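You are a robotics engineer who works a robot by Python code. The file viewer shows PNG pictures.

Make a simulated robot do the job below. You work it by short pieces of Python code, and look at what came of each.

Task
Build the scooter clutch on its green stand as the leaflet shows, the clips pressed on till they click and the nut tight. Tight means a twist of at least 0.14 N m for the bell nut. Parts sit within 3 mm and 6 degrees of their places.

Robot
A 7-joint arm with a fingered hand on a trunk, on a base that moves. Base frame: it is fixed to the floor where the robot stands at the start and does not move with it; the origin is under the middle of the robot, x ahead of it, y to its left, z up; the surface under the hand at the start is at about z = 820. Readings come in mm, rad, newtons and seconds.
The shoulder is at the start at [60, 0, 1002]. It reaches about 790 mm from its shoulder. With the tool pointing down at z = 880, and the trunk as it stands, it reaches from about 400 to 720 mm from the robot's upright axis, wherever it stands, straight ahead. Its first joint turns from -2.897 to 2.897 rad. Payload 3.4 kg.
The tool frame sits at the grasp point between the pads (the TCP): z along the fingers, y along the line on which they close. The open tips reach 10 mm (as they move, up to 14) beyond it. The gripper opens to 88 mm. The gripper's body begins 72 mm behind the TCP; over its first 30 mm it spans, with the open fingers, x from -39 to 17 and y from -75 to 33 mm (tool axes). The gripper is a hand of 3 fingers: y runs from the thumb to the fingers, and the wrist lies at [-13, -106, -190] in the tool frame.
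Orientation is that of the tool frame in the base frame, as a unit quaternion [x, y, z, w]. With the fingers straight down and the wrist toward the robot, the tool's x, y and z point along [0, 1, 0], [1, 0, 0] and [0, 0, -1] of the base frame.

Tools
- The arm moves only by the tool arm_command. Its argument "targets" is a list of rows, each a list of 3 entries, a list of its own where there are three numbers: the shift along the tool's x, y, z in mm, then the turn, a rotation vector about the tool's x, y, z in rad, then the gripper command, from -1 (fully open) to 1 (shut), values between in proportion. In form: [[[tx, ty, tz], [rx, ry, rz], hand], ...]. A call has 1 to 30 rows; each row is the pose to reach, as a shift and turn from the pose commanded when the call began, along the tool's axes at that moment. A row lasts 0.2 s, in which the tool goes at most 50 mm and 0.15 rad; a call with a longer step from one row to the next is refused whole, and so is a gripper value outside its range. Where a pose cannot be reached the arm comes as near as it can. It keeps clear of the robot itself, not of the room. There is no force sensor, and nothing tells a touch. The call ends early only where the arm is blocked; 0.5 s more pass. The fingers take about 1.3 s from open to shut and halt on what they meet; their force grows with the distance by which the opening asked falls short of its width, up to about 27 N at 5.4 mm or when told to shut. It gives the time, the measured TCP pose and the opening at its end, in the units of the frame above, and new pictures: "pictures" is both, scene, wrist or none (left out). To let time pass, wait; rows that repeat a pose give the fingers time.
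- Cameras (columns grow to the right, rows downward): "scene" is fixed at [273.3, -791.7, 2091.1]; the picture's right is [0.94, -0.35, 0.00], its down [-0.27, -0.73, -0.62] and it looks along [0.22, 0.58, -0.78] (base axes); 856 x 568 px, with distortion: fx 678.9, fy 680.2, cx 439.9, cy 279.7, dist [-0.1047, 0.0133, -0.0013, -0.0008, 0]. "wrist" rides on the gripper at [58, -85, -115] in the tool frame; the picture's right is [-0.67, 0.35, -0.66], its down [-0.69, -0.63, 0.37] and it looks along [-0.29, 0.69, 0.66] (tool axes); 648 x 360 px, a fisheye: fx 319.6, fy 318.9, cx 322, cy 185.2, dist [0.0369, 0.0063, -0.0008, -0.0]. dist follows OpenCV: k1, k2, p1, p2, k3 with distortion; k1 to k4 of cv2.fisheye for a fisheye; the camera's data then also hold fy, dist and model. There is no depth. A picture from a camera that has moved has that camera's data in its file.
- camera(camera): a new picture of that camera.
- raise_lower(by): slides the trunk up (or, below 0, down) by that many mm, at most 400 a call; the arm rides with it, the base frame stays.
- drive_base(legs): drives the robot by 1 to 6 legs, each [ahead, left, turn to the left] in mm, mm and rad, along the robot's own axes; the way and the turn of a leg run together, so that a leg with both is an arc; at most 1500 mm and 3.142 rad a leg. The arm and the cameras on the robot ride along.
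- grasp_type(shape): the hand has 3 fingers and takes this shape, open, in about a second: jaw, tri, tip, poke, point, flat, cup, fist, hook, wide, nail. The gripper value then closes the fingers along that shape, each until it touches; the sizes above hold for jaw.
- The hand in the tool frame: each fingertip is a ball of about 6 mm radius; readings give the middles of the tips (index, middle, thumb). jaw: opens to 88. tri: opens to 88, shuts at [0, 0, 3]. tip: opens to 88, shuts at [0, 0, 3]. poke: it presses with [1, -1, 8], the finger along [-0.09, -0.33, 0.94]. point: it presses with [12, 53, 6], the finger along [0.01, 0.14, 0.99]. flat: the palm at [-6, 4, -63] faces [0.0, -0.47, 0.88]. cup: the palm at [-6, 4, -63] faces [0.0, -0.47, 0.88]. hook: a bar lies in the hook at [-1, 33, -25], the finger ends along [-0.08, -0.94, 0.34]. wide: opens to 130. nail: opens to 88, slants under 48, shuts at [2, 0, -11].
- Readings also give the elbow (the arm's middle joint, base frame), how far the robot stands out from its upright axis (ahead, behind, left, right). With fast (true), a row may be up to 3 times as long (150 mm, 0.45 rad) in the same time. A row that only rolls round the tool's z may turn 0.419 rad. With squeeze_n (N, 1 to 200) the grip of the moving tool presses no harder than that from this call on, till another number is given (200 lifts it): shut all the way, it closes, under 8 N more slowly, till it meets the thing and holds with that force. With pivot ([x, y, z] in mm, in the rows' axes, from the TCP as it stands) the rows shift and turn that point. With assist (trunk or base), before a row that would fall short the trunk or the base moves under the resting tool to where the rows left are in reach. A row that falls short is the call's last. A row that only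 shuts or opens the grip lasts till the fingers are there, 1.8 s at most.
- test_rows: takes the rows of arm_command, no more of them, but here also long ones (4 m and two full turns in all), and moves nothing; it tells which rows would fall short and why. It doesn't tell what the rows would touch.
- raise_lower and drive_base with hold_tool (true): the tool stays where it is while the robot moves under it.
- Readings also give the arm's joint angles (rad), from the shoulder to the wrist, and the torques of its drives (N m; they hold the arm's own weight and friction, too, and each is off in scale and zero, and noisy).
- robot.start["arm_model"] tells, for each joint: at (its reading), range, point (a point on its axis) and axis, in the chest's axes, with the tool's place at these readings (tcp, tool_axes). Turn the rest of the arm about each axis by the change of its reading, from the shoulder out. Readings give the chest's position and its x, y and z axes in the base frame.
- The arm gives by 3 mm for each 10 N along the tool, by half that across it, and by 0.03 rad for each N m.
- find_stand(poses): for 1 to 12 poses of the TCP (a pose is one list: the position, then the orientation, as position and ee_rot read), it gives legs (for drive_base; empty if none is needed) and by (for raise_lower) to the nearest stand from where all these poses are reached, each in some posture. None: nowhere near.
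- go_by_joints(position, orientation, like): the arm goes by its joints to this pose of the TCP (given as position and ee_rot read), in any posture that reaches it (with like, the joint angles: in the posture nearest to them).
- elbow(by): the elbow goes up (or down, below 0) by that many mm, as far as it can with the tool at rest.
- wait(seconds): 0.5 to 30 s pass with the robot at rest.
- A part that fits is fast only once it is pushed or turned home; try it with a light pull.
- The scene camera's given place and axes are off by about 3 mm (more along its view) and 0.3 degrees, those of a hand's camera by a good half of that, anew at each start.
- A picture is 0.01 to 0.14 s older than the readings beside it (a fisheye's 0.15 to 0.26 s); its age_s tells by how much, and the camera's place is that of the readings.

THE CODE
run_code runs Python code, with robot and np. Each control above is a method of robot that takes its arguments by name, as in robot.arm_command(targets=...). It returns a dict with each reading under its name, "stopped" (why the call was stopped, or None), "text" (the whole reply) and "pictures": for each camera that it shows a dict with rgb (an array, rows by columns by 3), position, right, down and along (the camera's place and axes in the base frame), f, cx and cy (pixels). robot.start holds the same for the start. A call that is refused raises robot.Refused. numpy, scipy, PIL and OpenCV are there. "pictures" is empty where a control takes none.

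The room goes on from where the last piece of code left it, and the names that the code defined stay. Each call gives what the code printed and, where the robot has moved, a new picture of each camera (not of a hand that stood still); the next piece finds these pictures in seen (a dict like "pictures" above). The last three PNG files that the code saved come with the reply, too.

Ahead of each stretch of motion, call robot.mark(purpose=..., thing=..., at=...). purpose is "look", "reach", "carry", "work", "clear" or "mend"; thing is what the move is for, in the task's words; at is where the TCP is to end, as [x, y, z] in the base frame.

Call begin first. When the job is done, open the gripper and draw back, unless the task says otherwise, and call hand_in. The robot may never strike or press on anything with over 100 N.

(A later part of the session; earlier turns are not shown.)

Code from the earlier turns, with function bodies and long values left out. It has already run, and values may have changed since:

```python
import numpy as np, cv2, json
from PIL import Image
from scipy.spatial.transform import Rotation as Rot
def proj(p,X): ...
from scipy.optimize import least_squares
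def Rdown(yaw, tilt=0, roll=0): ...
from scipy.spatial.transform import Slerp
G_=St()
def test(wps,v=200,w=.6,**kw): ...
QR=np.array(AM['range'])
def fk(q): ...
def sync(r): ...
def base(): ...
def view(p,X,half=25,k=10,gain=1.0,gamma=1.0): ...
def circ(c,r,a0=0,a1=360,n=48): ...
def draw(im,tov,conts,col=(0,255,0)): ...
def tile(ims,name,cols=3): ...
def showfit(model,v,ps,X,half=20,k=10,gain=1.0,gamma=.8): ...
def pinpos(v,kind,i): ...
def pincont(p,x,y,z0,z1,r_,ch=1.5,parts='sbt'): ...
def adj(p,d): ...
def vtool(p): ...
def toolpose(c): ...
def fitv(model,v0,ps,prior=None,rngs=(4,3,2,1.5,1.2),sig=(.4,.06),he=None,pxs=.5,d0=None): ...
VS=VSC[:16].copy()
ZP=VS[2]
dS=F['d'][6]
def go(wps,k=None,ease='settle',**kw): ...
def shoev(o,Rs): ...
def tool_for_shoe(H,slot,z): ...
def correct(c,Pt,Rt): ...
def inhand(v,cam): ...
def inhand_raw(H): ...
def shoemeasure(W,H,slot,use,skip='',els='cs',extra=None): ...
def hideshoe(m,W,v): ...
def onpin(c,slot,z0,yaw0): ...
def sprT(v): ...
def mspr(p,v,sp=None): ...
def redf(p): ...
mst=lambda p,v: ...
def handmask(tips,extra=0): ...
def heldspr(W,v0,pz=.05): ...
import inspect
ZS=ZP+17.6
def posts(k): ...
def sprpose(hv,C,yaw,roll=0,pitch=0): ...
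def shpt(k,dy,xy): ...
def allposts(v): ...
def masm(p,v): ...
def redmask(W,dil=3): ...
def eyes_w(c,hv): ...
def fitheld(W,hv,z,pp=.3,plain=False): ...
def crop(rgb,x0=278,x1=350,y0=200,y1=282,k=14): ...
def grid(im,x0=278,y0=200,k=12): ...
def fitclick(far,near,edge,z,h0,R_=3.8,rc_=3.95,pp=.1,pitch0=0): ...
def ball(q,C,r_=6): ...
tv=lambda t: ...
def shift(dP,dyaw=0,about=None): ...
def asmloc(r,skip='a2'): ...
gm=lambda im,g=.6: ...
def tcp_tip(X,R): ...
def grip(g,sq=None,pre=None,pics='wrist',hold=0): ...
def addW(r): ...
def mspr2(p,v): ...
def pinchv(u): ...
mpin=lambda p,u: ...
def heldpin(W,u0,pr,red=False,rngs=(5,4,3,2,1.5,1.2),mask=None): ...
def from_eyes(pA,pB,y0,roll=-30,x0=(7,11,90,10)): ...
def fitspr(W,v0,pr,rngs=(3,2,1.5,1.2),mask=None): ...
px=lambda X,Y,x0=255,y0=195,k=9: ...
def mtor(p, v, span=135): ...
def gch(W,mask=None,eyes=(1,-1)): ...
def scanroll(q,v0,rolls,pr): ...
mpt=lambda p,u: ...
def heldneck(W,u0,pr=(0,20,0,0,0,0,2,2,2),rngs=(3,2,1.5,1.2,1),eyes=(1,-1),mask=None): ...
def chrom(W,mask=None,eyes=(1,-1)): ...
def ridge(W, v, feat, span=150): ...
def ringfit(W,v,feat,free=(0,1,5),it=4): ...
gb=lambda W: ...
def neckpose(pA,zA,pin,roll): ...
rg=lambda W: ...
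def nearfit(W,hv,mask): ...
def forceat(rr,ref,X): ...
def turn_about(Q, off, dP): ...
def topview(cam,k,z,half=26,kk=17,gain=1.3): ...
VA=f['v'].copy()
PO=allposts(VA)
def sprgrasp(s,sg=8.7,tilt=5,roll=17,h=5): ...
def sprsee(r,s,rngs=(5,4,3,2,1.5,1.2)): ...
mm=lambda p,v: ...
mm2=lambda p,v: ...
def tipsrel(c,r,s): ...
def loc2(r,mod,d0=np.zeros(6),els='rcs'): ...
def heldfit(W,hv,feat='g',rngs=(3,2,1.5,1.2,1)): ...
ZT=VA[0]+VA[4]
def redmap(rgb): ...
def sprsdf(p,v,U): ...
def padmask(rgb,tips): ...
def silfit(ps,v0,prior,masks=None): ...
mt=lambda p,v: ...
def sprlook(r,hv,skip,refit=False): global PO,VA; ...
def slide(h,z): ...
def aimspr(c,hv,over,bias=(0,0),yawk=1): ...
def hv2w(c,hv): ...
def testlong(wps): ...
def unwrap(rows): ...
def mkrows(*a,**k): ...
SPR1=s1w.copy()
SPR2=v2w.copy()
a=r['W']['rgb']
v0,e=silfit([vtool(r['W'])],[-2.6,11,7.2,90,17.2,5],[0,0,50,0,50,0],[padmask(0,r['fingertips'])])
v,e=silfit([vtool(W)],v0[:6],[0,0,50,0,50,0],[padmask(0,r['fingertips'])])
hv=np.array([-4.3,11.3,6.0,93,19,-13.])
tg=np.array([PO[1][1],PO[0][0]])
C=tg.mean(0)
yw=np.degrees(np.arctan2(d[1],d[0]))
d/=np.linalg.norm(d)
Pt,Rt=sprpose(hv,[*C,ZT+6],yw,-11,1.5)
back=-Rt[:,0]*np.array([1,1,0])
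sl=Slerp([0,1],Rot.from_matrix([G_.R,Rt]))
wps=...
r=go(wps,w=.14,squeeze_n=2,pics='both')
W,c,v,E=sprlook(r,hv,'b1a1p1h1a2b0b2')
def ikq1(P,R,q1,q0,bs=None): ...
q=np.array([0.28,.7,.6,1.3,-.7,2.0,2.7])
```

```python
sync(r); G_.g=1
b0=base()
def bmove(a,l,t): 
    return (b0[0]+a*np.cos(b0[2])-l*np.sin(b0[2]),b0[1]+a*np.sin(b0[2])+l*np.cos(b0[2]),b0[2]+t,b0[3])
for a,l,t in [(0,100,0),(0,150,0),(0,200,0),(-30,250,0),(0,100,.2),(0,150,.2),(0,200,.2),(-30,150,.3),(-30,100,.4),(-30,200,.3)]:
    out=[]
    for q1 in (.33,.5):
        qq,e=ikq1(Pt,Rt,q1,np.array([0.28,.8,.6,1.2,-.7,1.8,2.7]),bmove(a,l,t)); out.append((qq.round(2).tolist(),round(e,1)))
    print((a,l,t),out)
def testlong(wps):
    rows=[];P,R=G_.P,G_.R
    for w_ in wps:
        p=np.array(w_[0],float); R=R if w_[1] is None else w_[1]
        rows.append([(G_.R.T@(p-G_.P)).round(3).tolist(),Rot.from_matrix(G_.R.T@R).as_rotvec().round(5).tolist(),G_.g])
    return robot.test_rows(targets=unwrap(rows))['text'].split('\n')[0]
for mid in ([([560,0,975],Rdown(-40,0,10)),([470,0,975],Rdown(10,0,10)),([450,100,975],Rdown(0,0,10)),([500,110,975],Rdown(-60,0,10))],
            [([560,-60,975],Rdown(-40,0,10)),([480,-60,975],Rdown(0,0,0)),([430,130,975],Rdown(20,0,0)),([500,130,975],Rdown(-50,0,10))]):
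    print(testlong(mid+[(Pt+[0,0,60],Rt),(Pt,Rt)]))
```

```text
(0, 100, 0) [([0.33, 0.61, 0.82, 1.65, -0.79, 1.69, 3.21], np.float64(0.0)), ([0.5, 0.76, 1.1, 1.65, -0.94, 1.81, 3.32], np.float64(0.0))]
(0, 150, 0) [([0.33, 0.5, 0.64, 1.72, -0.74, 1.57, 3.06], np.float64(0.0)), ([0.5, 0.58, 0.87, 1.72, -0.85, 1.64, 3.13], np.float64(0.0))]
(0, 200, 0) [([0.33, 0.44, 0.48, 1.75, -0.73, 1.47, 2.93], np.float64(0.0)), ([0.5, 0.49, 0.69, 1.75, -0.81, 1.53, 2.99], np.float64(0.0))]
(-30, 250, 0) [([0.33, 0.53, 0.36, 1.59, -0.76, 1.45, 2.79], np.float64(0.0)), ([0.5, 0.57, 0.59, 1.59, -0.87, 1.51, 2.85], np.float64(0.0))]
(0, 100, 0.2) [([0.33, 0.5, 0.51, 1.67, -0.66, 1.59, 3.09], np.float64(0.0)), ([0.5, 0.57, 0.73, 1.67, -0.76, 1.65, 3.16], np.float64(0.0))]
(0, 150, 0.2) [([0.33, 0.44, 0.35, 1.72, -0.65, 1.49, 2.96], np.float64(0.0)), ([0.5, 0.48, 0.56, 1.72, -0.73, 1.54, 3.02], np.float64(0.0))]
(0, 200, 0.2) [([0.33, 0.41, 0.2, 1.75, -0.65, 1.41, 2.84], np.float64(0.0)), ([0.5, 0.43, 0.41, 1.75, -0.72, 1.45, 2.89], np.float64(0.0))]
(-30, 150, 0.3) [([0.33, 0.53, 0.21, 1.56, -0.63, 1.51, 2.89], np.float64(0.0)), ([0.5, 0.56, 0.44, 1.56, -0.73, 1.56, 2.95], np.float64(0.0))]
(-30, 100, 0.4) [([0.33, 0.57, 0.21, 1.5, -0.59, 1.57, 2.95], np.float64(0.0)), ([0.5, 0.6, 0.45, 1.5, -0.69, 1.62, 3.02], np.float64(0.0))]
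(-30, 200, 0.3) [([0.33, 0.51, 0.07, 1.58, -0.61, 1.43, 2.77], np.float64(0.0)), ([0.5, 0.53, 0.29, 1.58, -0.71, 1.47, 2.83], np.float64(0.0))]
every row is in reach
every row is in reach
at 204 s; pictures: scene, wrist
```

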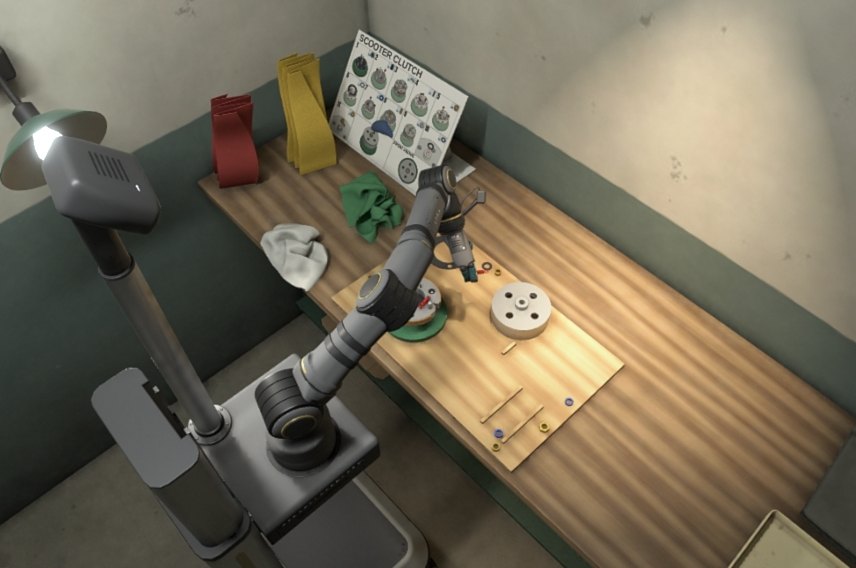

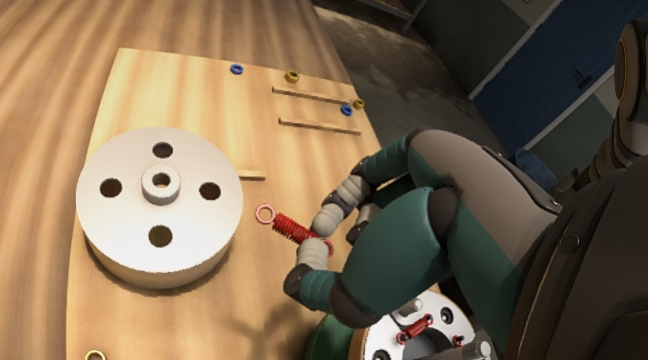

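```python
for ymax in (-70,-50,-30,-10):
    for X in ([480,20,975],[440,20,975],[440,80,975],[400,40,975]):
        mid=[(X,Rdown(ymax,0,12))]
        t=testlong(mid+[(Pt+back*8+[0,0,62],Rt),(Pt,Rt)]); print(ymax,X,t[:90])
```

```text
-70 [480, 20, 975] every row is in reach
-70 [440, 20, 975] every row is in reach
-70 [440, 80, 975] would fall short: row 2, 3 (row 2: joint 1, 7 at its end (1 is at the shoulder); short by 
-70 [400, 40, 975] every row is in reach
-50 [480, 20, 975] would fall short: row 2, 3 (row 2: joint 1, 7 at its end (1 is at the shoulder); short by 
-50 [440, 20, 975] every row is in reach
-50 [440, 80, 975] would fall short: row 2, 3 (row 2: joint 1, 7 at its end (1 is at the shoulder); short by 
-50 [400, 40, 975] every row is in reach
-30 [480, 20, 975] would fall short: row 2, 3 (row 2: joint 1, 7 at its end (1 is at the shoulder); short by 
-30 [440, 20, 975] every row is in reach
-30 [440, 80, 975] would fall short: row 2, 3 (row 2: joint 1, 7 at its end (1 is at the shoulder); short by 
-30 [400, 40, 975] every row is in reach
-10 [480, 20, 975] would fall short: row 2, 3 (row 2: joint 1, 7 at its end (1 is at the shoulder); short by 
-10 [440, 20, 975] would fall short: row 2, 3 (row 2: joint 1, 7 at its end (1 is at the shoulder); short by 
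-10 [440, 80, 975] would fall short: row 2, 3 (row 2: joint 1, 7 at its end (1 is at the shoulder); short by 
-10 [400, 40, 975] would fall short: row 2, 3 (row 2: joint 1, 7 at its end (1 is at the shoulder); short by
at 204 s; pictures: scene, wrist
```

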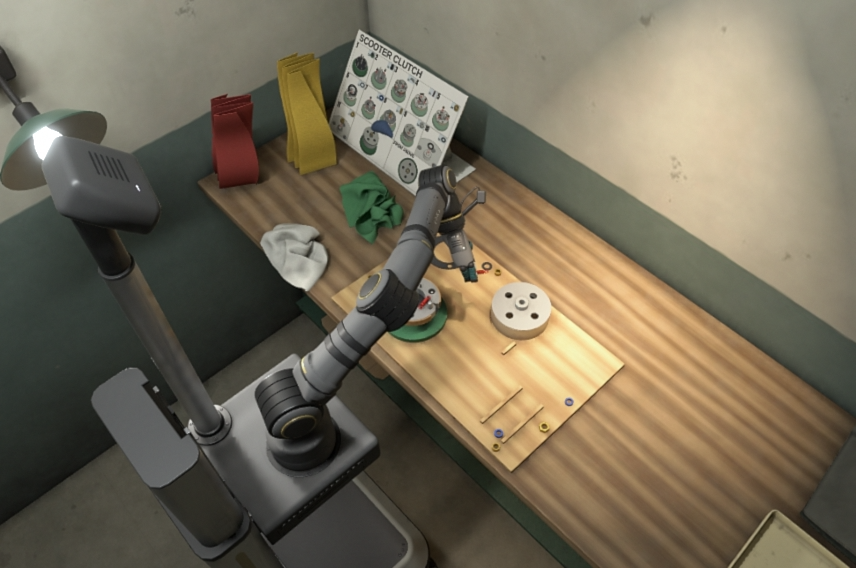

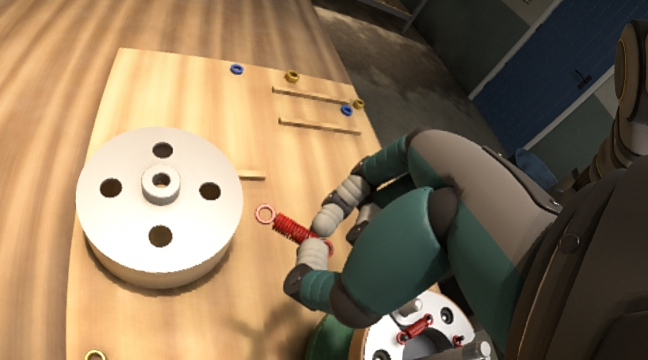

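```python
def tgo(wps,v=40,w=.14,**kw):
    t=test(wps,v=v,w=w)
    if not t.startswith('every row'): print('NOT MOVED:',t); return None
    return go(wps,v=v,w=w,**kw)
wps=[([550,-10,985],Rdown(-80,0,14),1),([425,10,985],Rdown(-62,0,12),1),(np.r_[(Pt+back*8)[:2],972],Rt,1,30)]
print(test(wps+[(Pt,Rt,1)],v=42,w=.14))
robot.mark(purpose='carry',thing='spring',at=Pt.tolist())
r=tgo(wps,v=42,pics='both')
if r: print(r['text'])
```

```text
every row is in reach
fingertips at the last pose, as now bent (base frame): [[526.0, 92.0, 918.0], [512.0, 107.0, 948.0], [533.0, 108.0, 921.0]]
t 207.6 aim [525.71 100.55 972.  ] est-aim [-4.01  0.04  3.81] rerr [ 0.21  0.04 -0.21] gap 2.7 None
   tips [[2.9, 6.7, -9.3], [-7.1, -3.7, -44.6], [2.5, -11.4, -10.7]] q [-1.189, 0.766, -1.082, 1.333, 0.126, 1.792, 2.651] tau [-0.26, -11.12, -5.36, -3.71, -0.29, 0.1, 0.0]
clock: 207.6
position: [521.4, 100.9, 976.1]
ee_rot: [0.962, -0.227, 0.152, 0.008]
finger_gap: 2.7
shape: nail
fingertips: [[2.9, 6.7, -9.3], [-7.1, -3.7, -44.6], [2.5, -11.4, -10.7]]
joint angles: [-1.189, 0.766, -1.082, 1.333, 0.126, 1.792, 2.651]
joint torques: [-0.26, -11.12, -5.36, -3.71, -0.29, 0.1, 0.0]
elbow: [246.7, 37.8, 1177.4]
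joints allow a turn about the tool's z of: [0.698, -5.76]
trunk travel left (down, up): [-475.0, 115.0]
robot x, y, heading: [164.5, -175.7, 0.395]
stands out: [539.0, 258.0, 282.0, 270.0]
chest position: [164.7, -176.5, 1001.6]
chest axes: [[0.9209, 0.3898, 0.0001], [-0.3898, 0.9209, -0.0011], [-0.0006, 0.0009, 1.0]]
at 208 s; pictures: scene, wrist
```

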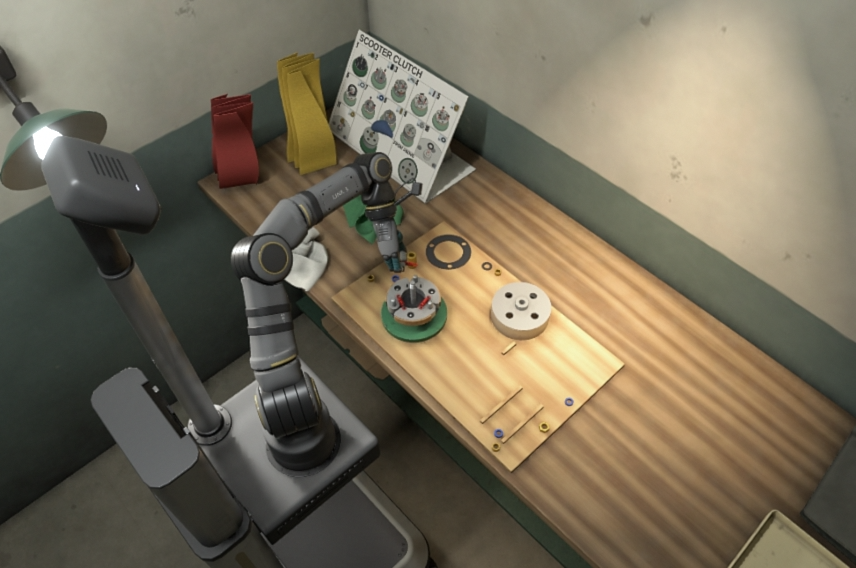

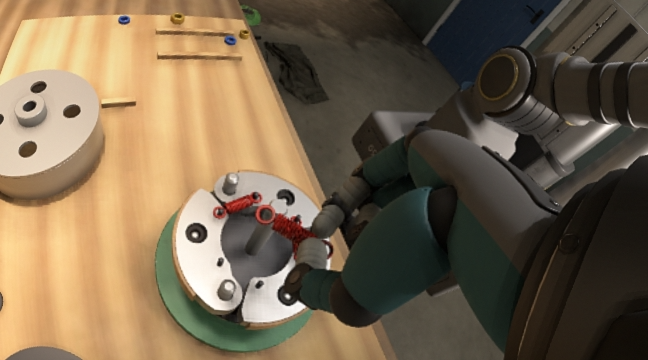

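```python
W=r['W']; c=asmloc(r,'a1b2a2b0sp1h1')
f=fitv(masm,VA,[c],prior=[2,.5,.5,.5,3,10,10,10,10,10]+[3]*6,sig=(2.5,.3),rngs=(3,2,1.5,1.2)); print(f['v'],f['d'],f['med']); POn=allposts(f['v']); print(np.array(POn).reshape(-1,2)); c=f['cams'][0]; cE=c
v,e=silfit([vtool(W)],hv,[0,0,50,0,50,.05],[padmask(0,r['fingertips'])|(np.mgrid[0:360,0:648][0]<205).astype(np.uint8)*(np.mgrid[0:360,0:648][1]<262).astype(np.uint8)]); print(v,e)
tile(showfit(masm,f['v'],[c],(*VS[:2],ZS+10),70,7,1.1,.8)+showfit(mt,v,[vtool(W)],v[:3],24,20,1.3,.6),'a.png')
```

```text
loc [ 0.7   0.97  1.8  -0.02 -0.11  0.21] [0.33] [522.87 101.32 977.53]
[899.71  -0.83  -0.54   1.69   8.57   1.63  34.02 -24.22  34.11 -89.25  -0.24  -0.16   0.5    0.02  -0.07  -0.18] [[-0.38  0.03  0.28 -0.03 -0.06 -0.  ]] [0.18]
[[555.86  90.48]
 [560.3   54.13]
 [499.03  80.19]
 [528.17 102.36]
 [536.22  34.52]
 [501.92  47.34]]
[-4.71 11.44  6.   89.54 19.   -7.84  1.04  4.13] 0.2878426311994518
at 208 s; pictures: a.png
```

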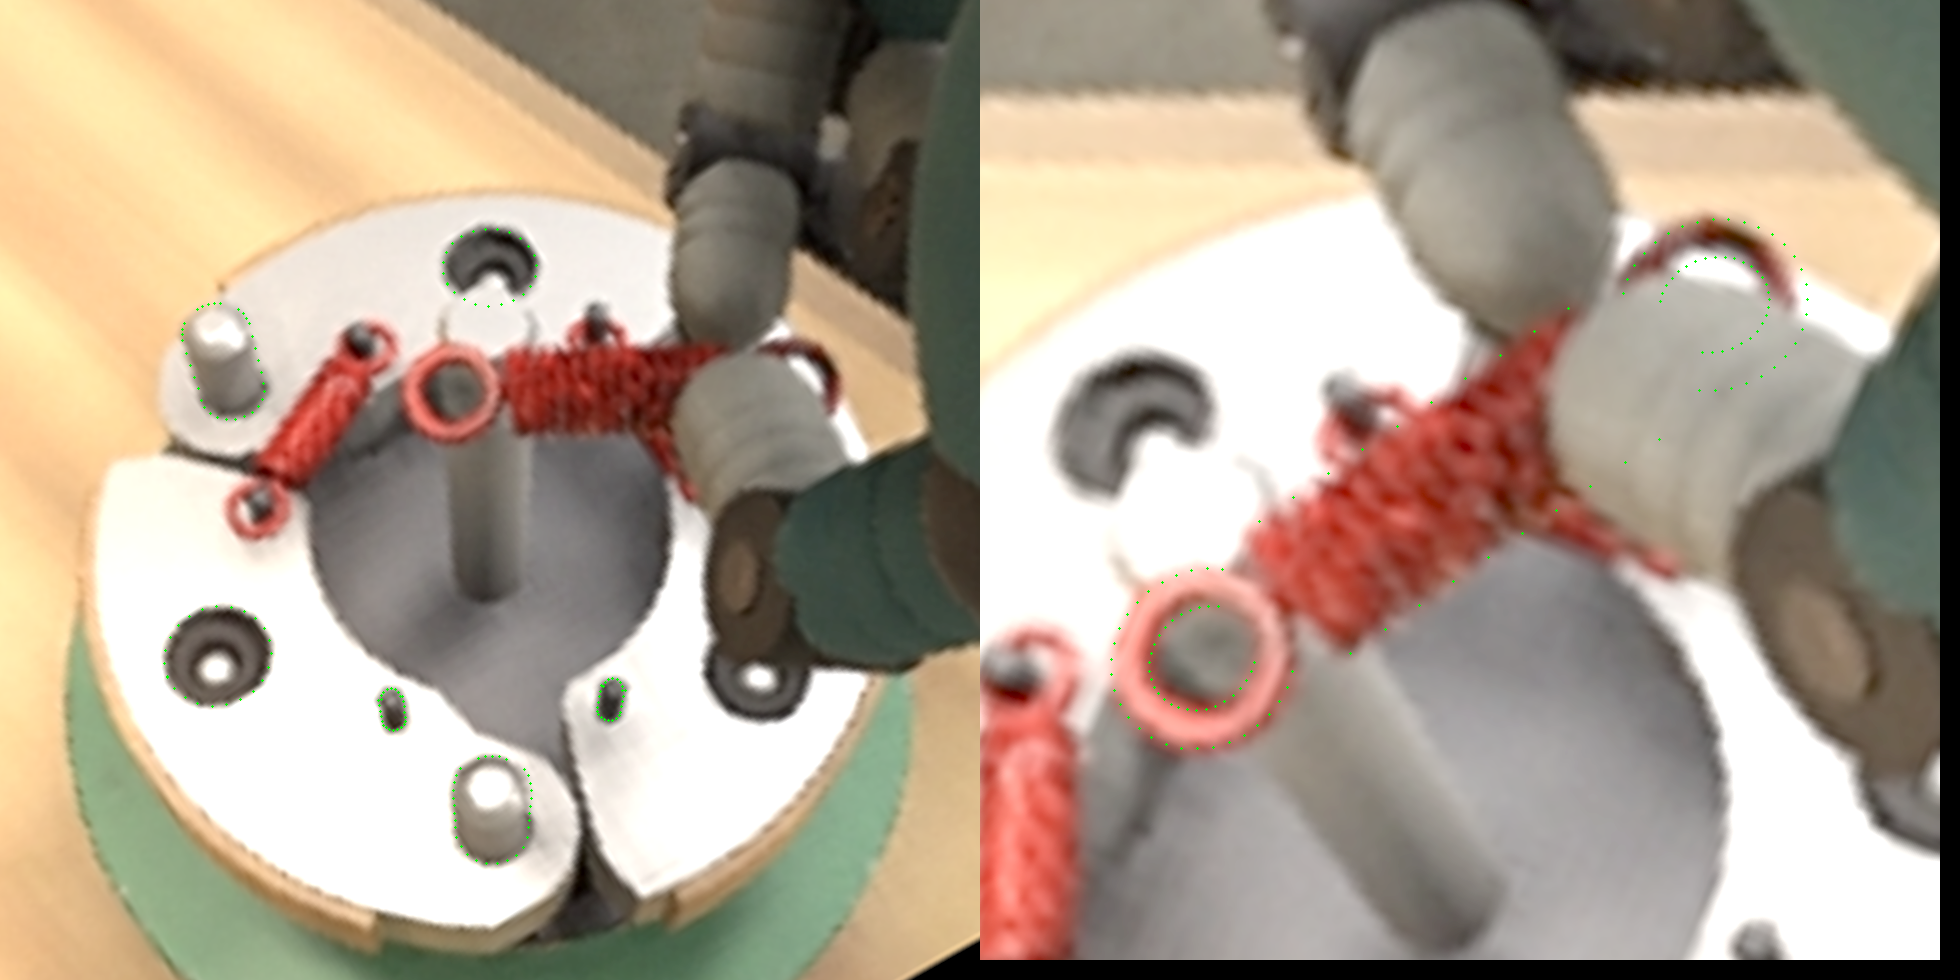

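```python
VA=f['v'].copy(); VA[0]=899.9; VA[4]=8.5; PO=allposts(VA); ZT=VA[0]+VA[4]
tg=np.array([PO[1][1],PO[0][0]]); C=tg.mean(0); d=tg[1]-tg[0]; yw=np.degrees(np.arctan2(d[1],d[0])); d/=np.linalg.norm(d); n=np.array([d[1],-d[0]])
hv=slide([-4.7,11.2,6,91,19,-13],5.5); Pt,Rt=sprpose(hv,[*C,ZT+4.5],yw,-11,1.5); P1,R1=correct(c,Pt,Rt)
wps=[(P1+back*4+[0,0,40],R1,1,25),(P1+back*2+[0,0,14],R1,1,18),(P1+back*.7,R1,1,9)]
r=tgo(wps,pics='both'); ref=r
W,c,v,E=sprlook(r,hv,'b1a1p1h1a2b0b2'); cD=c
```

```text
t 209.2 aim [532.    96.02 901.08] est-aim [-1.65  0.31  0.93] rerr [ 0.36 -0.13 -0.41] gap 2.7 None
   tips [[2.9, 6.7, -9.3], [-7.1, -3.7, -44.6], [2.5, -11.4, -10.7]] q [-1.161, 0.862, -1.016, 1.44, 0.178, 1.609, 2.665] tau [-0.59, -11.77, -6.12, -2.99, -0.34, 0.08, 0.02]
loc [ 1.94  0.76  0.93 -0.21 -0.26 -0.16] [0.29] [532.72  96.74 902.94]
[ -3.6   11.72   5.5   87.27  19.   -20.23] 0.1818560335035355 
post-eye [-0.7  -0.46 -0.63  2.04]  along [-0.46 -1.38] inward [ 0.7  -1.62] over [3.88 3.09] [0. 0. 0.]
at 209 s; pictures: scene, wrist, b.png
```

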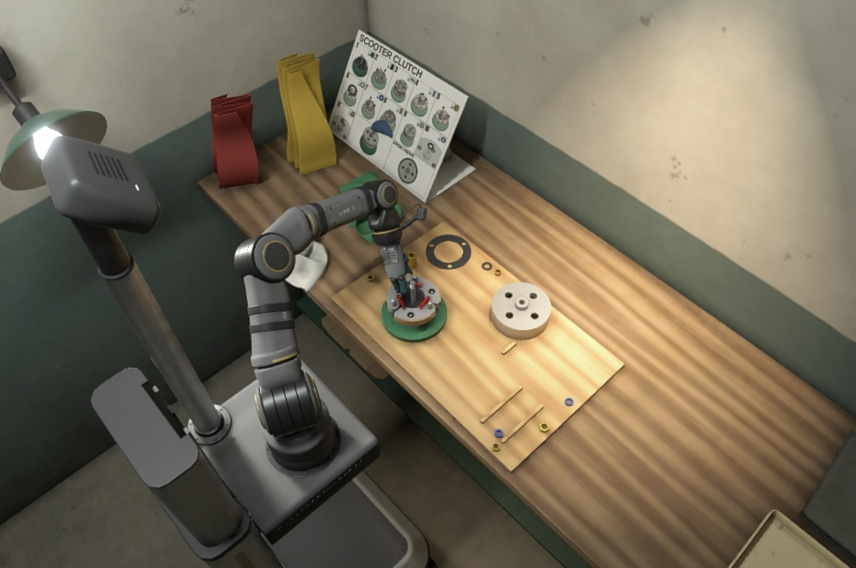

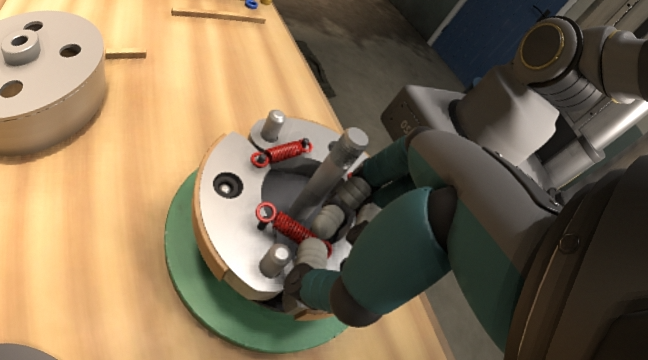

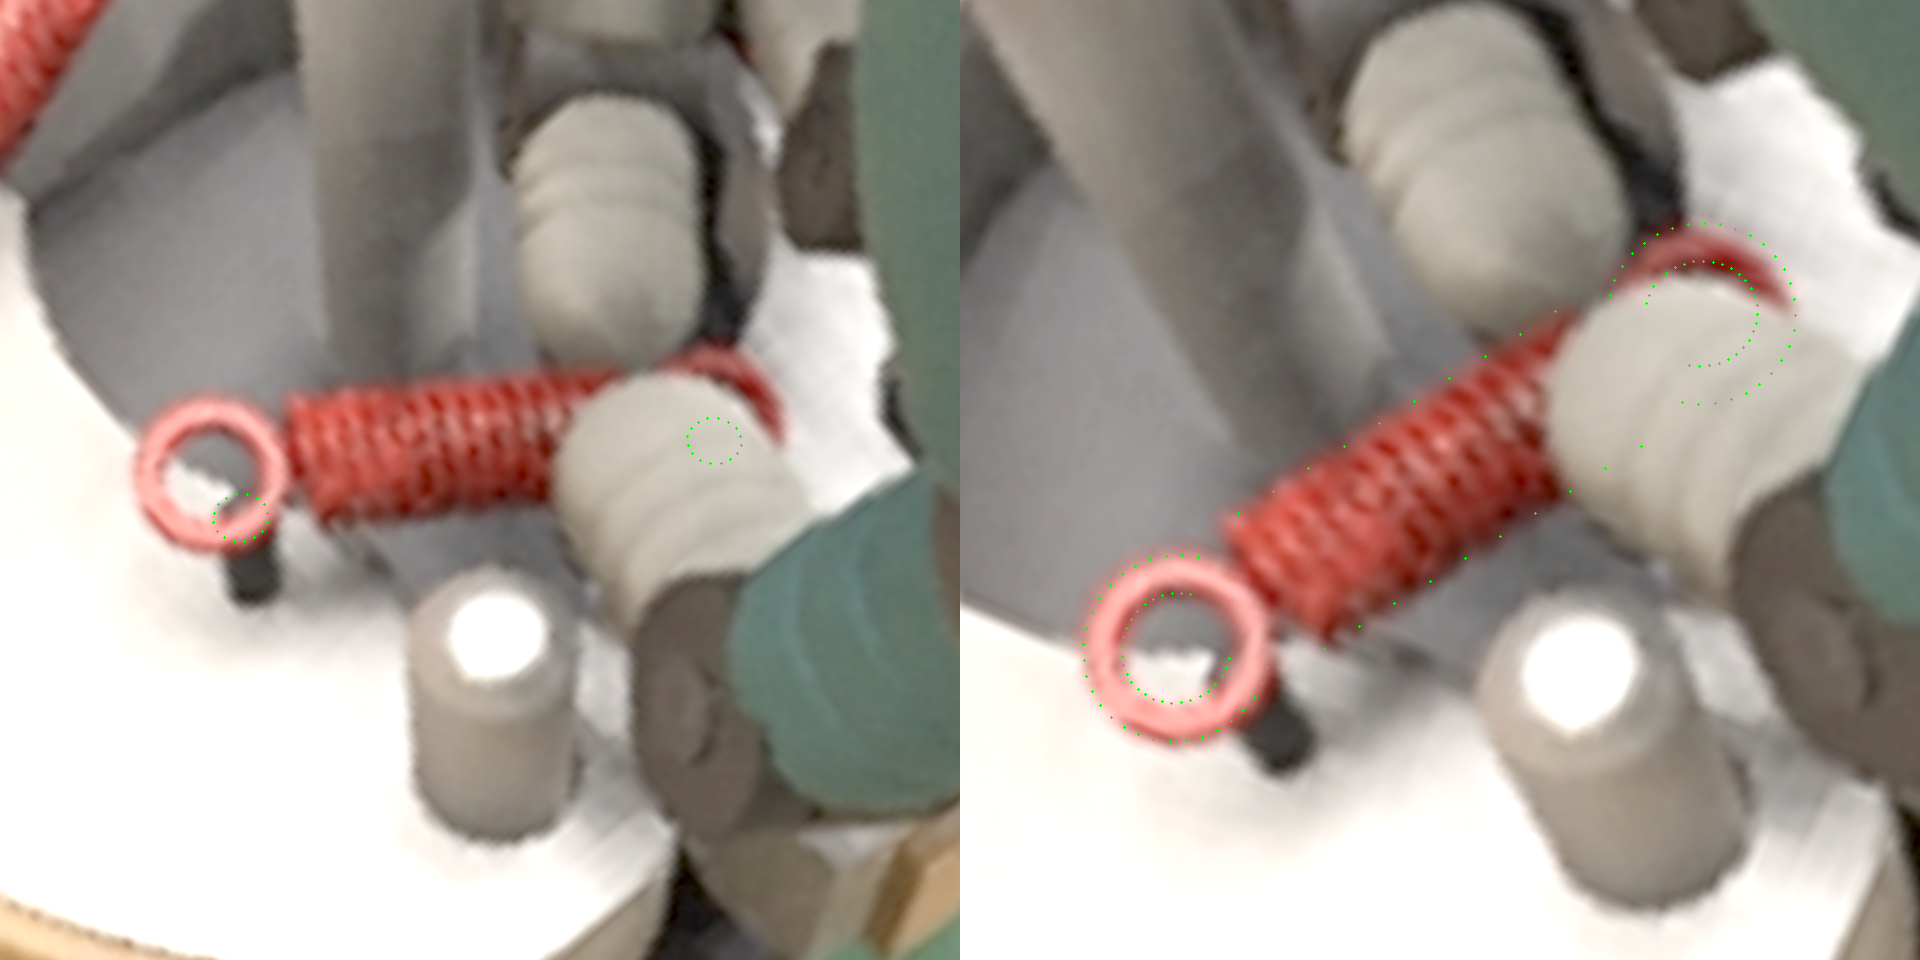

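```python
v2,e=silfit([vtool(W)],np.r_[slide(v,6.0)[:3],90,16,-20],[0,0,50,0,50,.05],[padmask(0,r['fingertips'])]); print(v2,e); hv=v2[:6]
P1,R1=aimspr(c,hv,-.3,(-.2,0))
r=go([(P1+[0,0,2.5],R1,1,2.5),(P1,R1,1,2.5)],pics='wrist'); W,c,v,E=sprlook(r,hv,'b1a1p1h1a2b0b2a0')
```

```text
[ -3.93  11.8    6.    89.69  16.   -18.67   1.17   4.24] 0.1758972844349468
along [-0.37 -1.35] in [ 0.43 -0.73] over [3.55 4.45] -> dP [-0.91  0.55 -4.3 ] dyaw 2.20784808711856
t 210.3 aim [529.92  96.39 897.43] est-aim [-0.59  0.47  0.93] rerr [-0.04 -0.23 -0.12] gap 3.2 None
   tips [[3.2, 5.6, -11.1], [-7.1, -3.7, -44.6], [2.5, -11.4, -10.7]] q [-1.182, 0.855, -1.014, 1.47, 0.164, 1.574, 2.649] tau [-0.39, -10.34, -4.82, -2.84, -0.04, -0.06, -0.08]
loc [ 1.05  0.52  0.39 -0.11 -0.19 -0.11] [0.27] [530.69  97.22 898.71]
[-2.48 12.63  6.   73.63 16.   -9.88] 0.17703792905033103 
post-eye [-0.54 -2.52  2.77  4.98]  along [0.5  0.59] inward [ 2.53 -5.67] over [-0.14  0.08] [-0.   -0.07  3.36]
at 210 s; pictures: scene, wrist, b.png
```

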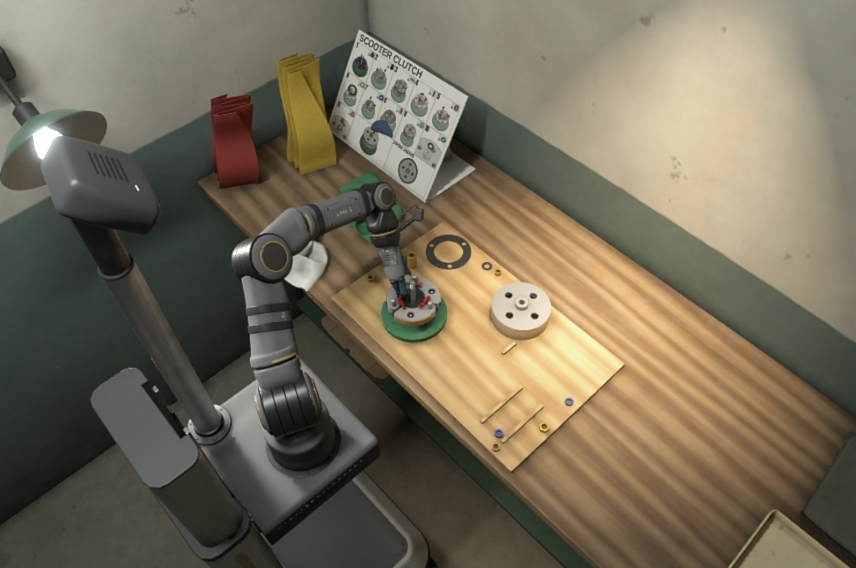

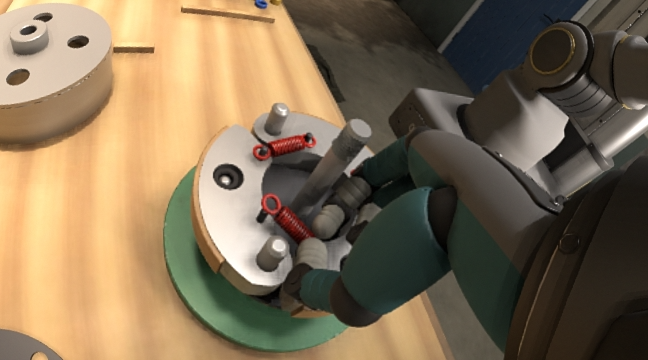

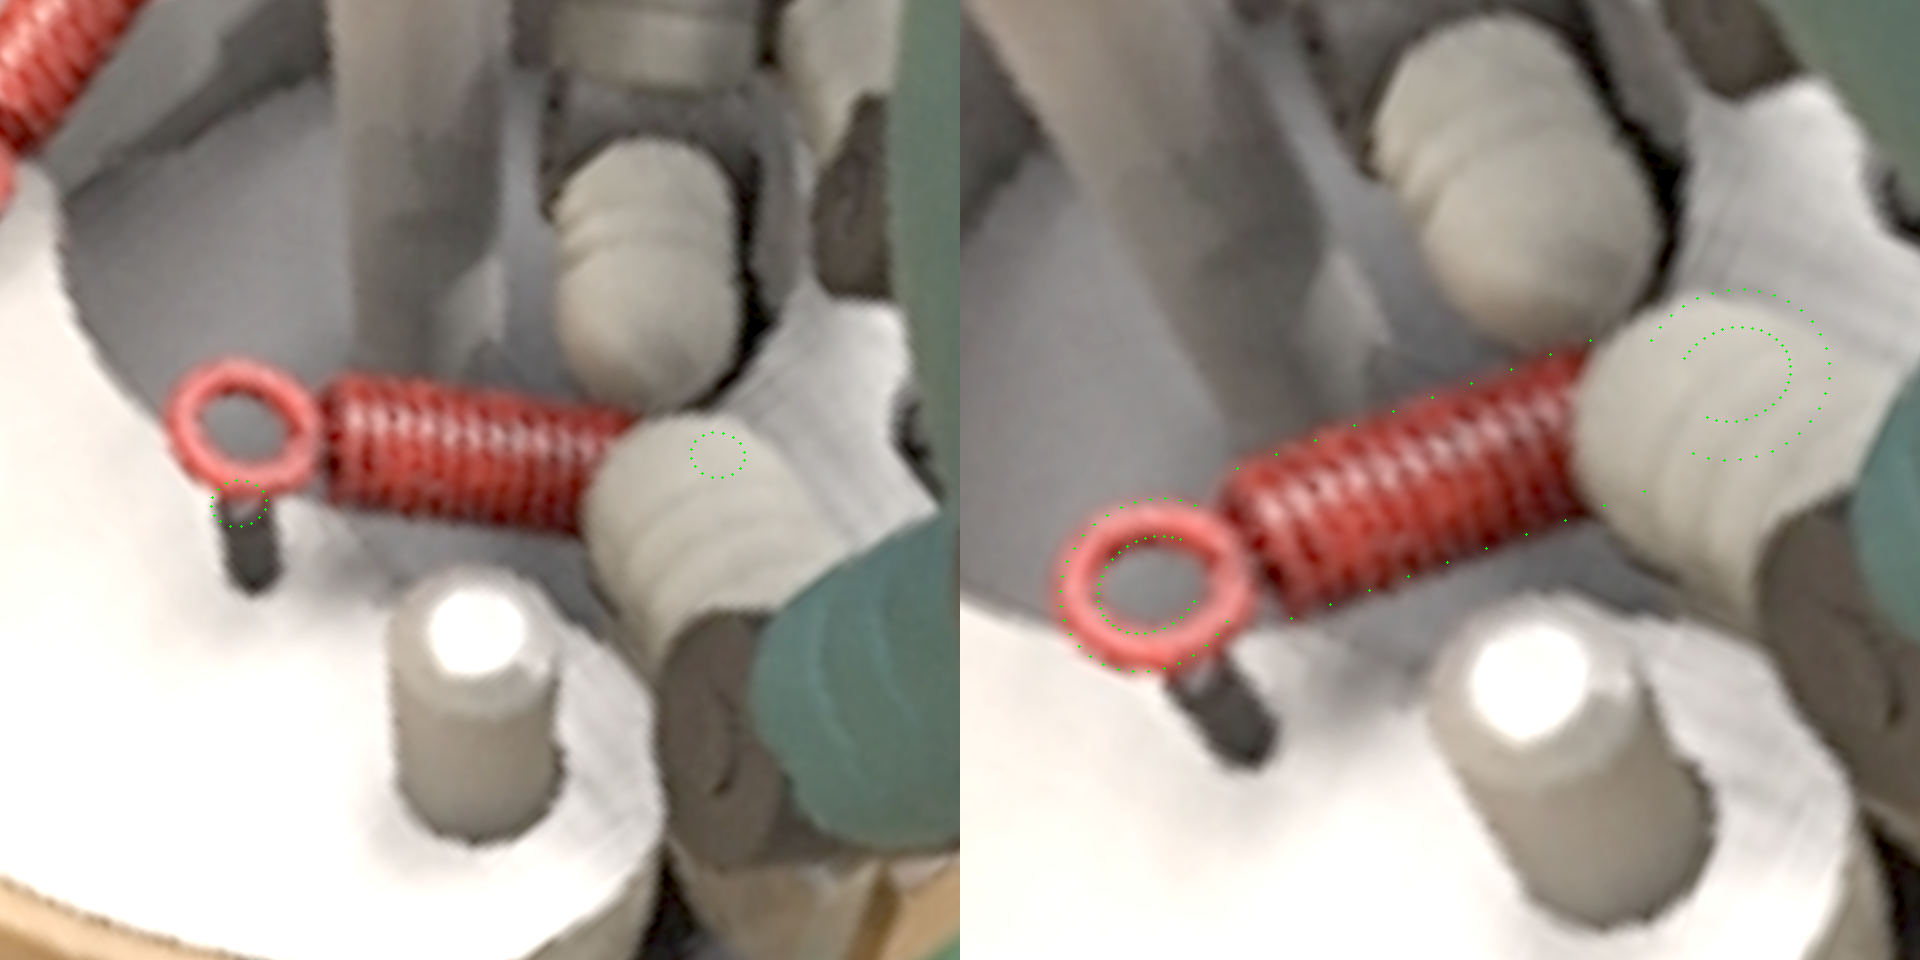

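```python
r=G_.last; print(r.keys()); print(r['position'], r.get('opening'), r['fingertips'])
W=r['W']; 
Image.fromarray(cv2.resize(W['rgb'],None,fx=2.5,fy=2.5,interpolation=cv2.INTER_CUBIC)).save('a.png')
S=r['S'] if 'S' in r else adj(seen['scene'],dS)
im,tov,_=view(S,(*tg.mean(0),ZT),70,7,1.2,.7); draw(im,tov,[circ((*p,ZT),1.7,0,360,16) for p in tg]); tile([im],'b.png')
```

```text
dict_keys(['stopped', 'text', 'clock', 'position', 'ee_rot', 'finger_gap', 'shape', 'fingertips', 'joint angles', 'joint torques', 'elbow', "joints allow a turn about the tool's z of", 'trunk travel left (down, up)', 'robot x, y, heading', 'stands out', 'chest position', 'chest axes', 'pictures', 'P', 'R', 'W'])
[529.5, 97.0, 898.3] None [[3.2, 5.6, -11.1], [-7.1, -3.7, -44.6], [2.5, -11.4, -10.7]]
at 210 s; pictures: a.png, b.png
```

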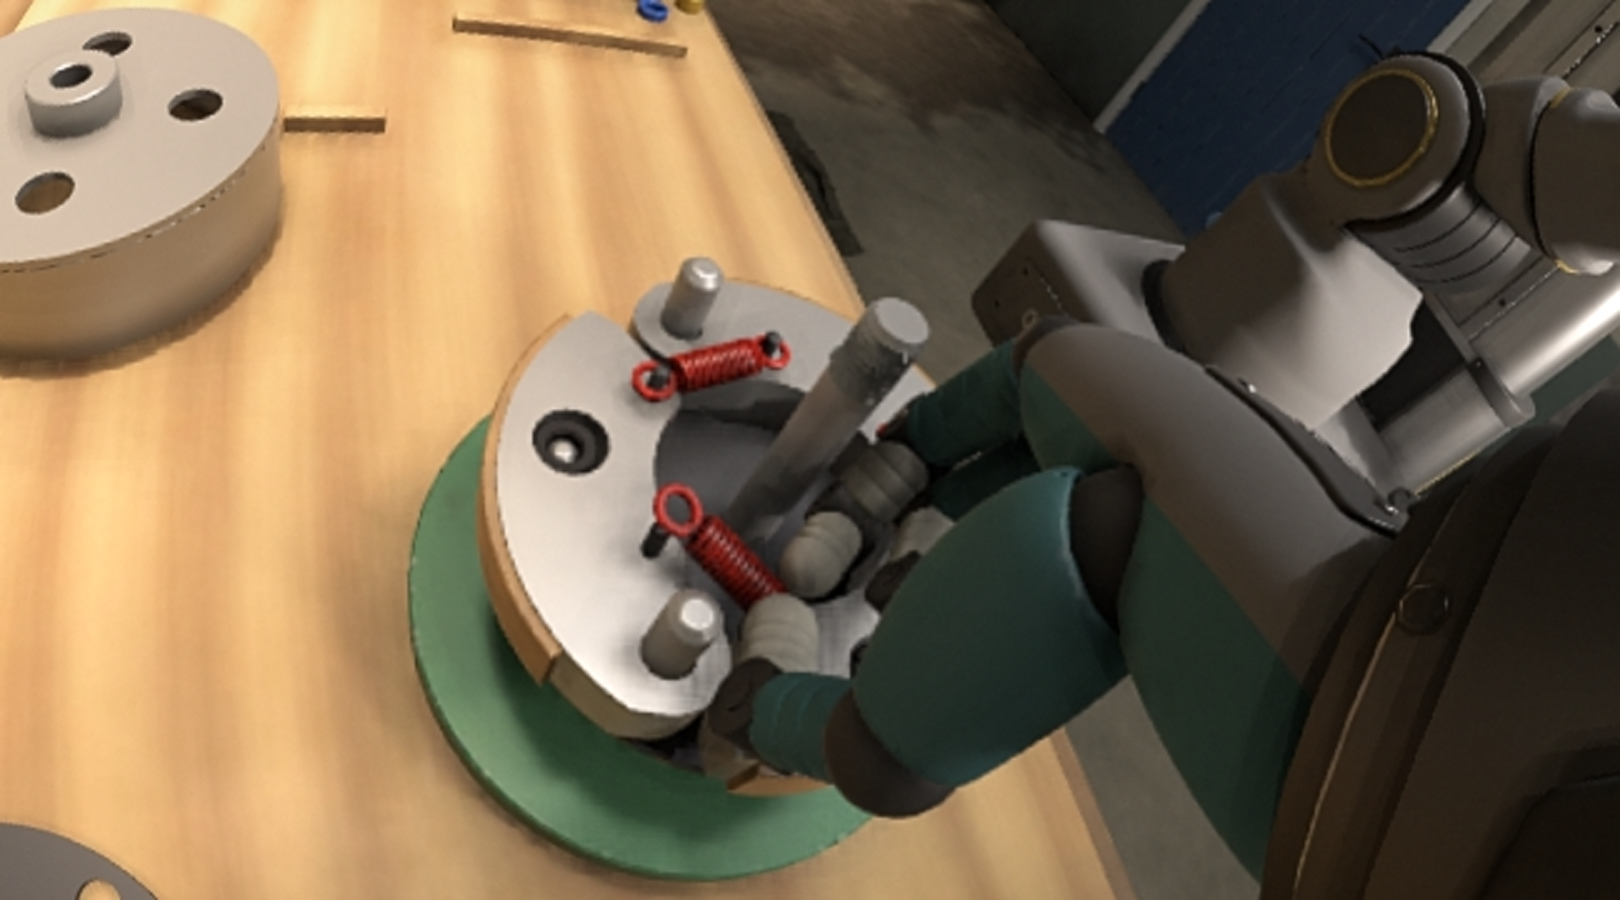

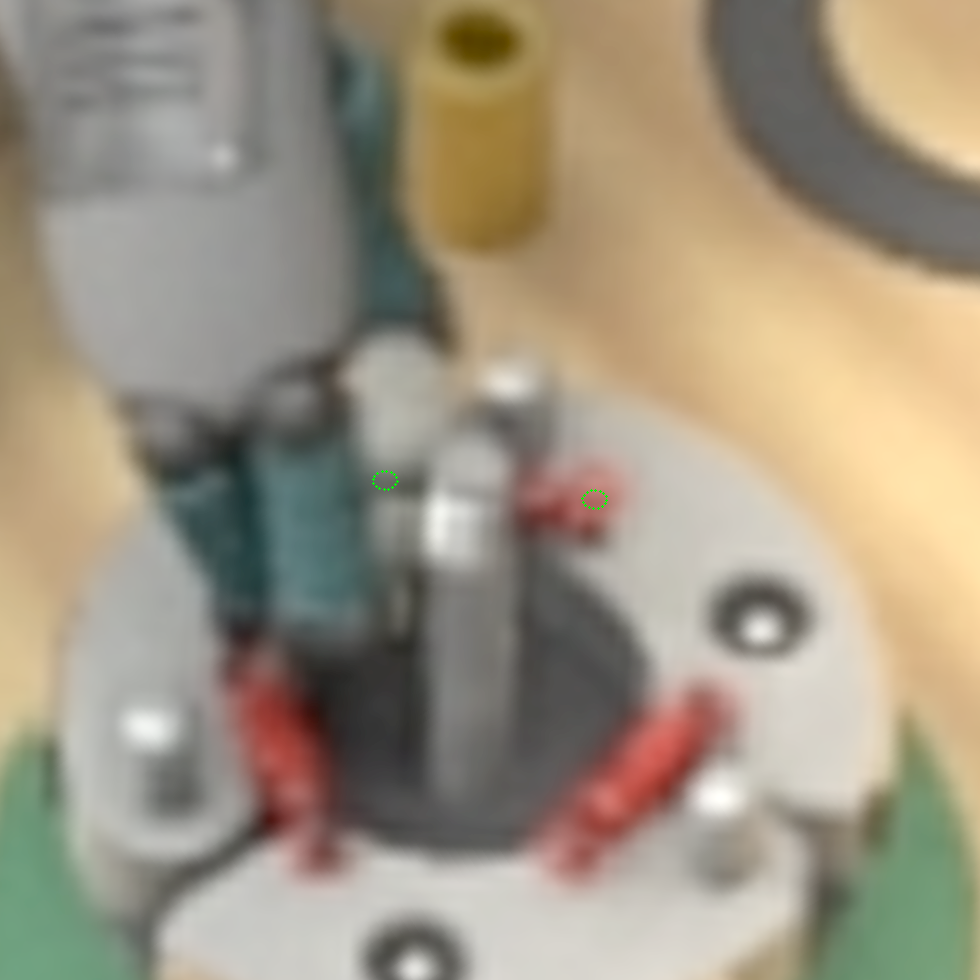

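```python
r=G_.last
c=asmloc(r,'b1a1b2p1h1')
S=adj(robot.camera(camera='scene')['pictures']['scene'],dS)
print(SPR1,SPR2)
```

```text
loc [ 1.    0.37  0.34 -0.09 -0.24 -0.12] [0.28] [530.74  97.15 898.59]
[500.85  64.15 903.54  93.51  -8.62 -10.02   1.3    4.51] [ 548.16   45.17  904.34 -144.11   -0.18   -0.93    1.34    4.49]
at 210 s; pictures: none, as the robot has not moved
```

```python
W=r['W']; Pe,Re=toolpose(c)
# held fit with free pitch
q=vtool(W)
for p0 in (16,8,0,-8):
    h0=np.array([-3.93,11.8,6.,80,p0,-18.67])
    v,e=silfit([q],h0,[0,0,0,0,50,.05],[padmask(0,r['fingertips'])])
    print(p0,v.round(2),round(e,4),eyes_w(c,v[:6]).round(1).tolist())
print(Pe+Re@np.array(r['fingertips']).T[:,0],Pe+Re@np.array(r['fingertips']).T[:,2],Pe+Re@np.array(r['fingertips']).T[:,1])
im,tov,_=view(S,(*tg.mean(0),ZT),45,10,1.2,.7); draw(im,tov,mt(S,SPR1)+mt(S,SPR2)+[circ((*p,ZT),1.7,0,360,16) for p in tg]+pincont(S,*pinpos(VS,'p',0),900,ZP+VS[6],VS[5]))
im2,tov2,_=view(c,(*tg.mean(0),ZT),30,15,1.2,.7); draw(im2,tov2,[circ((*p,ZT),1.7,0,360,16) for p in tg])
tile([im,im2],'b.png')
```

```text
16 [  2.35  10.85  -0.24  74.16  16.   -19.53   1.45   4.57] 0.1622 [[527.1, 100.4, 901.4], [551.6, 81.3, 901.7]]
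8 [  1.82  10.7    0.44  81.05   8.   -11.85   1.47   4.55] 0.1472 [[526.2, 99.6, 899.7], [552.3, 83.3, 904.7]]
0 [-2.21 12.39  5.73 87.44 -0.   -4.77  1.36  4.33] 0.1271 [[527.4, 101.5, 903.2], [554.0, 88.4, 912.6]]
-8 [-4.14 13.86  8.27 93.75 -8.   -3.    1.27  4.22] 0.1376 [[528.8, 101.1, 904.1], [555.2, 91.6, 917.7]]
[528.07  91.67 909.88] [534.15 107.56 910.02] [512.71 106.85 939.01]
at 210 s; pictures: b.png
```

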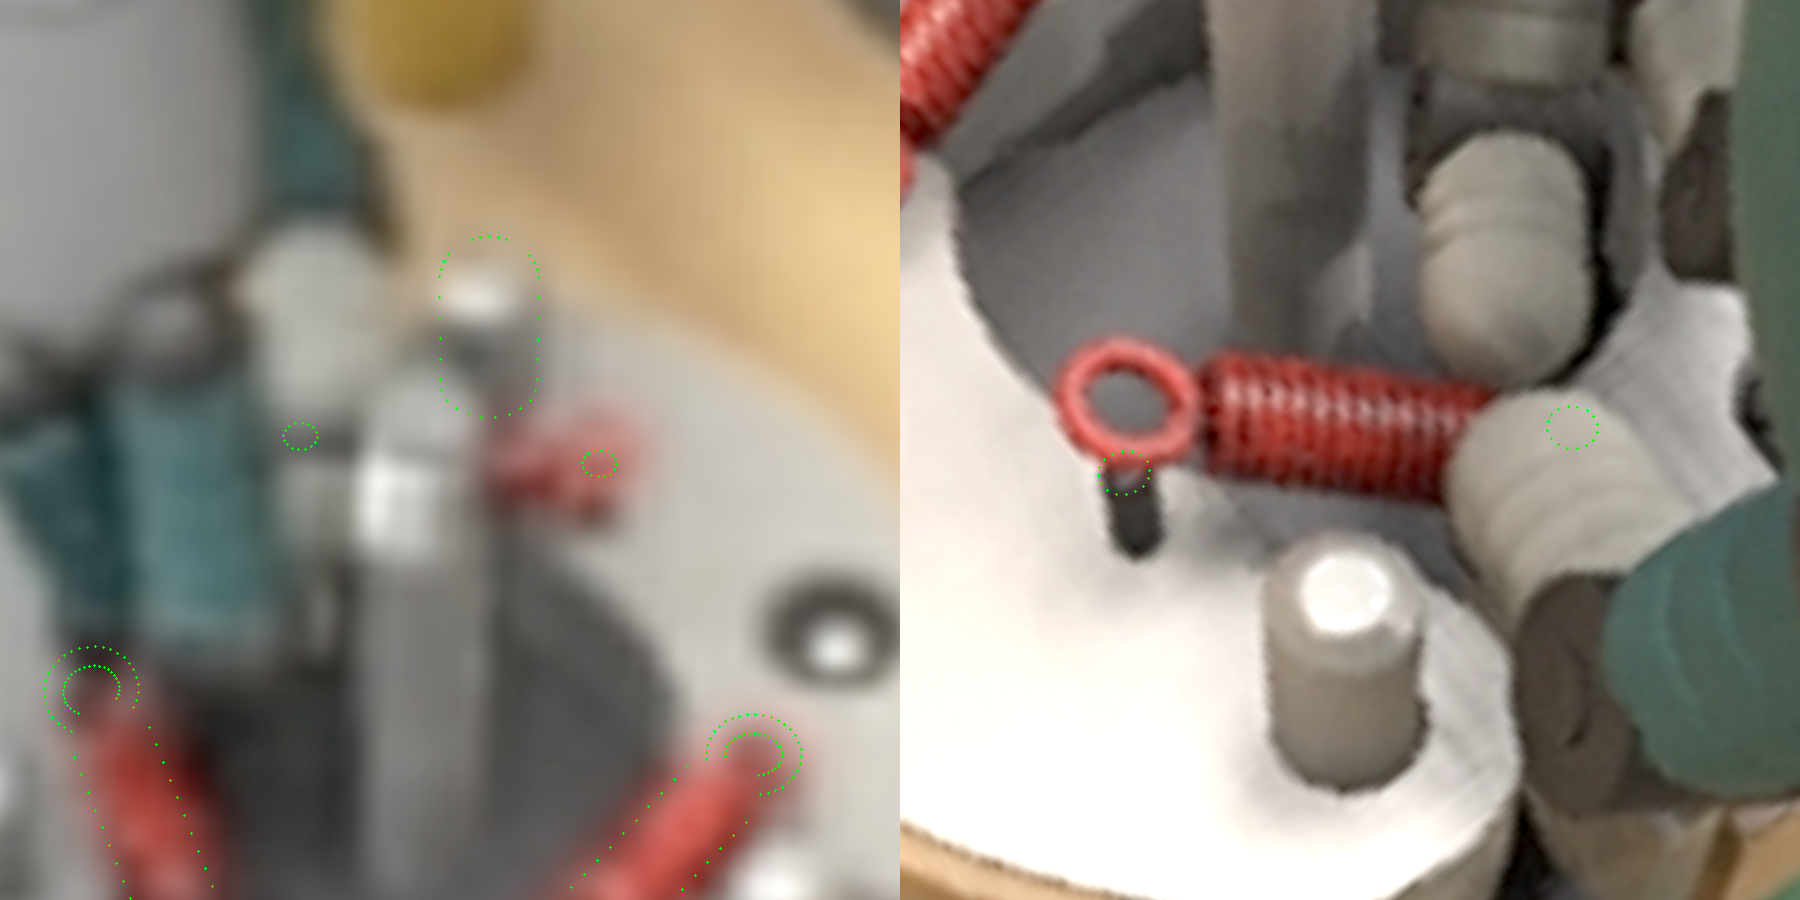

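```python
# local scene-camera offset from placed spring 2
v2,e=silfit([S],SPR2,[0,0,50,50,50,50]); print(v2-SPR2,e)
off=v2[:3]-SPR2[:3]; S2=adj(S,np.r_[-off,0,0,0])
q=vtool(W)
for p0 in (4,2,0,-2,-4):
    h0=np.array([-2.21,12.39,5.73,87.4,p0,-5])
    v,e=silfit([q],h0,[0,0,0,0,50,.05],[padmask(0,r['fingertips'])])
    E=eyes_w(c,v[:6]); o=tg-E[:,:2]
    print(p0,v.round(2),round(e,4),E.round(1).tolist(),'along',o@d,'in',o@n, 'scene px',proj(S2,E[1])-proj(S2,(*tg[1],ZT)))
im,tov,_=view(S2,(*tg[1],ZT),20,22,1.2,.8); draw(im,tov,[circ((*p,ZT),1.7,0,360,16) for p in tg]+[circ((554.0,88.4,912.6),4.7,0,360,30)])
tile([im],'b.png')
```

```text
[-0.23 -0.13 -0.   -0.   -0.    0.   -0.23  1.07] 0.2393114874703938
4 [-1.78 12.03  5.15 84.25  4.   -5.7   1.39  4.36] 0.133 [[527.2, 102.0, 903.6], [553.6, 87.2, 910.8]] along [0.78 0.78] in [-0.7  -3.88] scene px [[-0.5  0.7]]
2 [-1.94 12.18  5.38 85.86  2.   -5.11  1.37  4.35] 0.1283 [[527.2, 101.7, 903.3], [553.8, 87.8, 911.7]] along [0.6  0.81] in [-0.95 -3.32] scene px [[-0.51  0.26]]
0 [-3.19 12.72  7.   87.41 -0.   -3.09  1.35  4.28] 0.1251 [[527.7, 102.4, 904.5], [554.3, 89.2, 914.0]] along [0.45 0.94] in [-0.18 -1.75] scene px [[-0.54 -0.95]]
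-2 [-3.38 12.94  7.25 88.99 -2.   -2.93  1.33  4.27] 0.1241 [[527.9, 102.0, 904.3], [554.5, 89.8, 914.8]] along [0.16 0.98] in [-0.41 -1.17] scene px [[-0.55 -1.4 ]]
-4 [-3.98 13.32  8.04 90.57 -4.   -2.45  1.31  4.24] 0.1265 [[528.2, 102.1, 904.7], [554.8, 90.7, 916.2]] along [-0.16  1.05] in [-0.25 -0.2 ] scene px [[-0.57 -2.15]]
at 210 s; pictures: b.png
```

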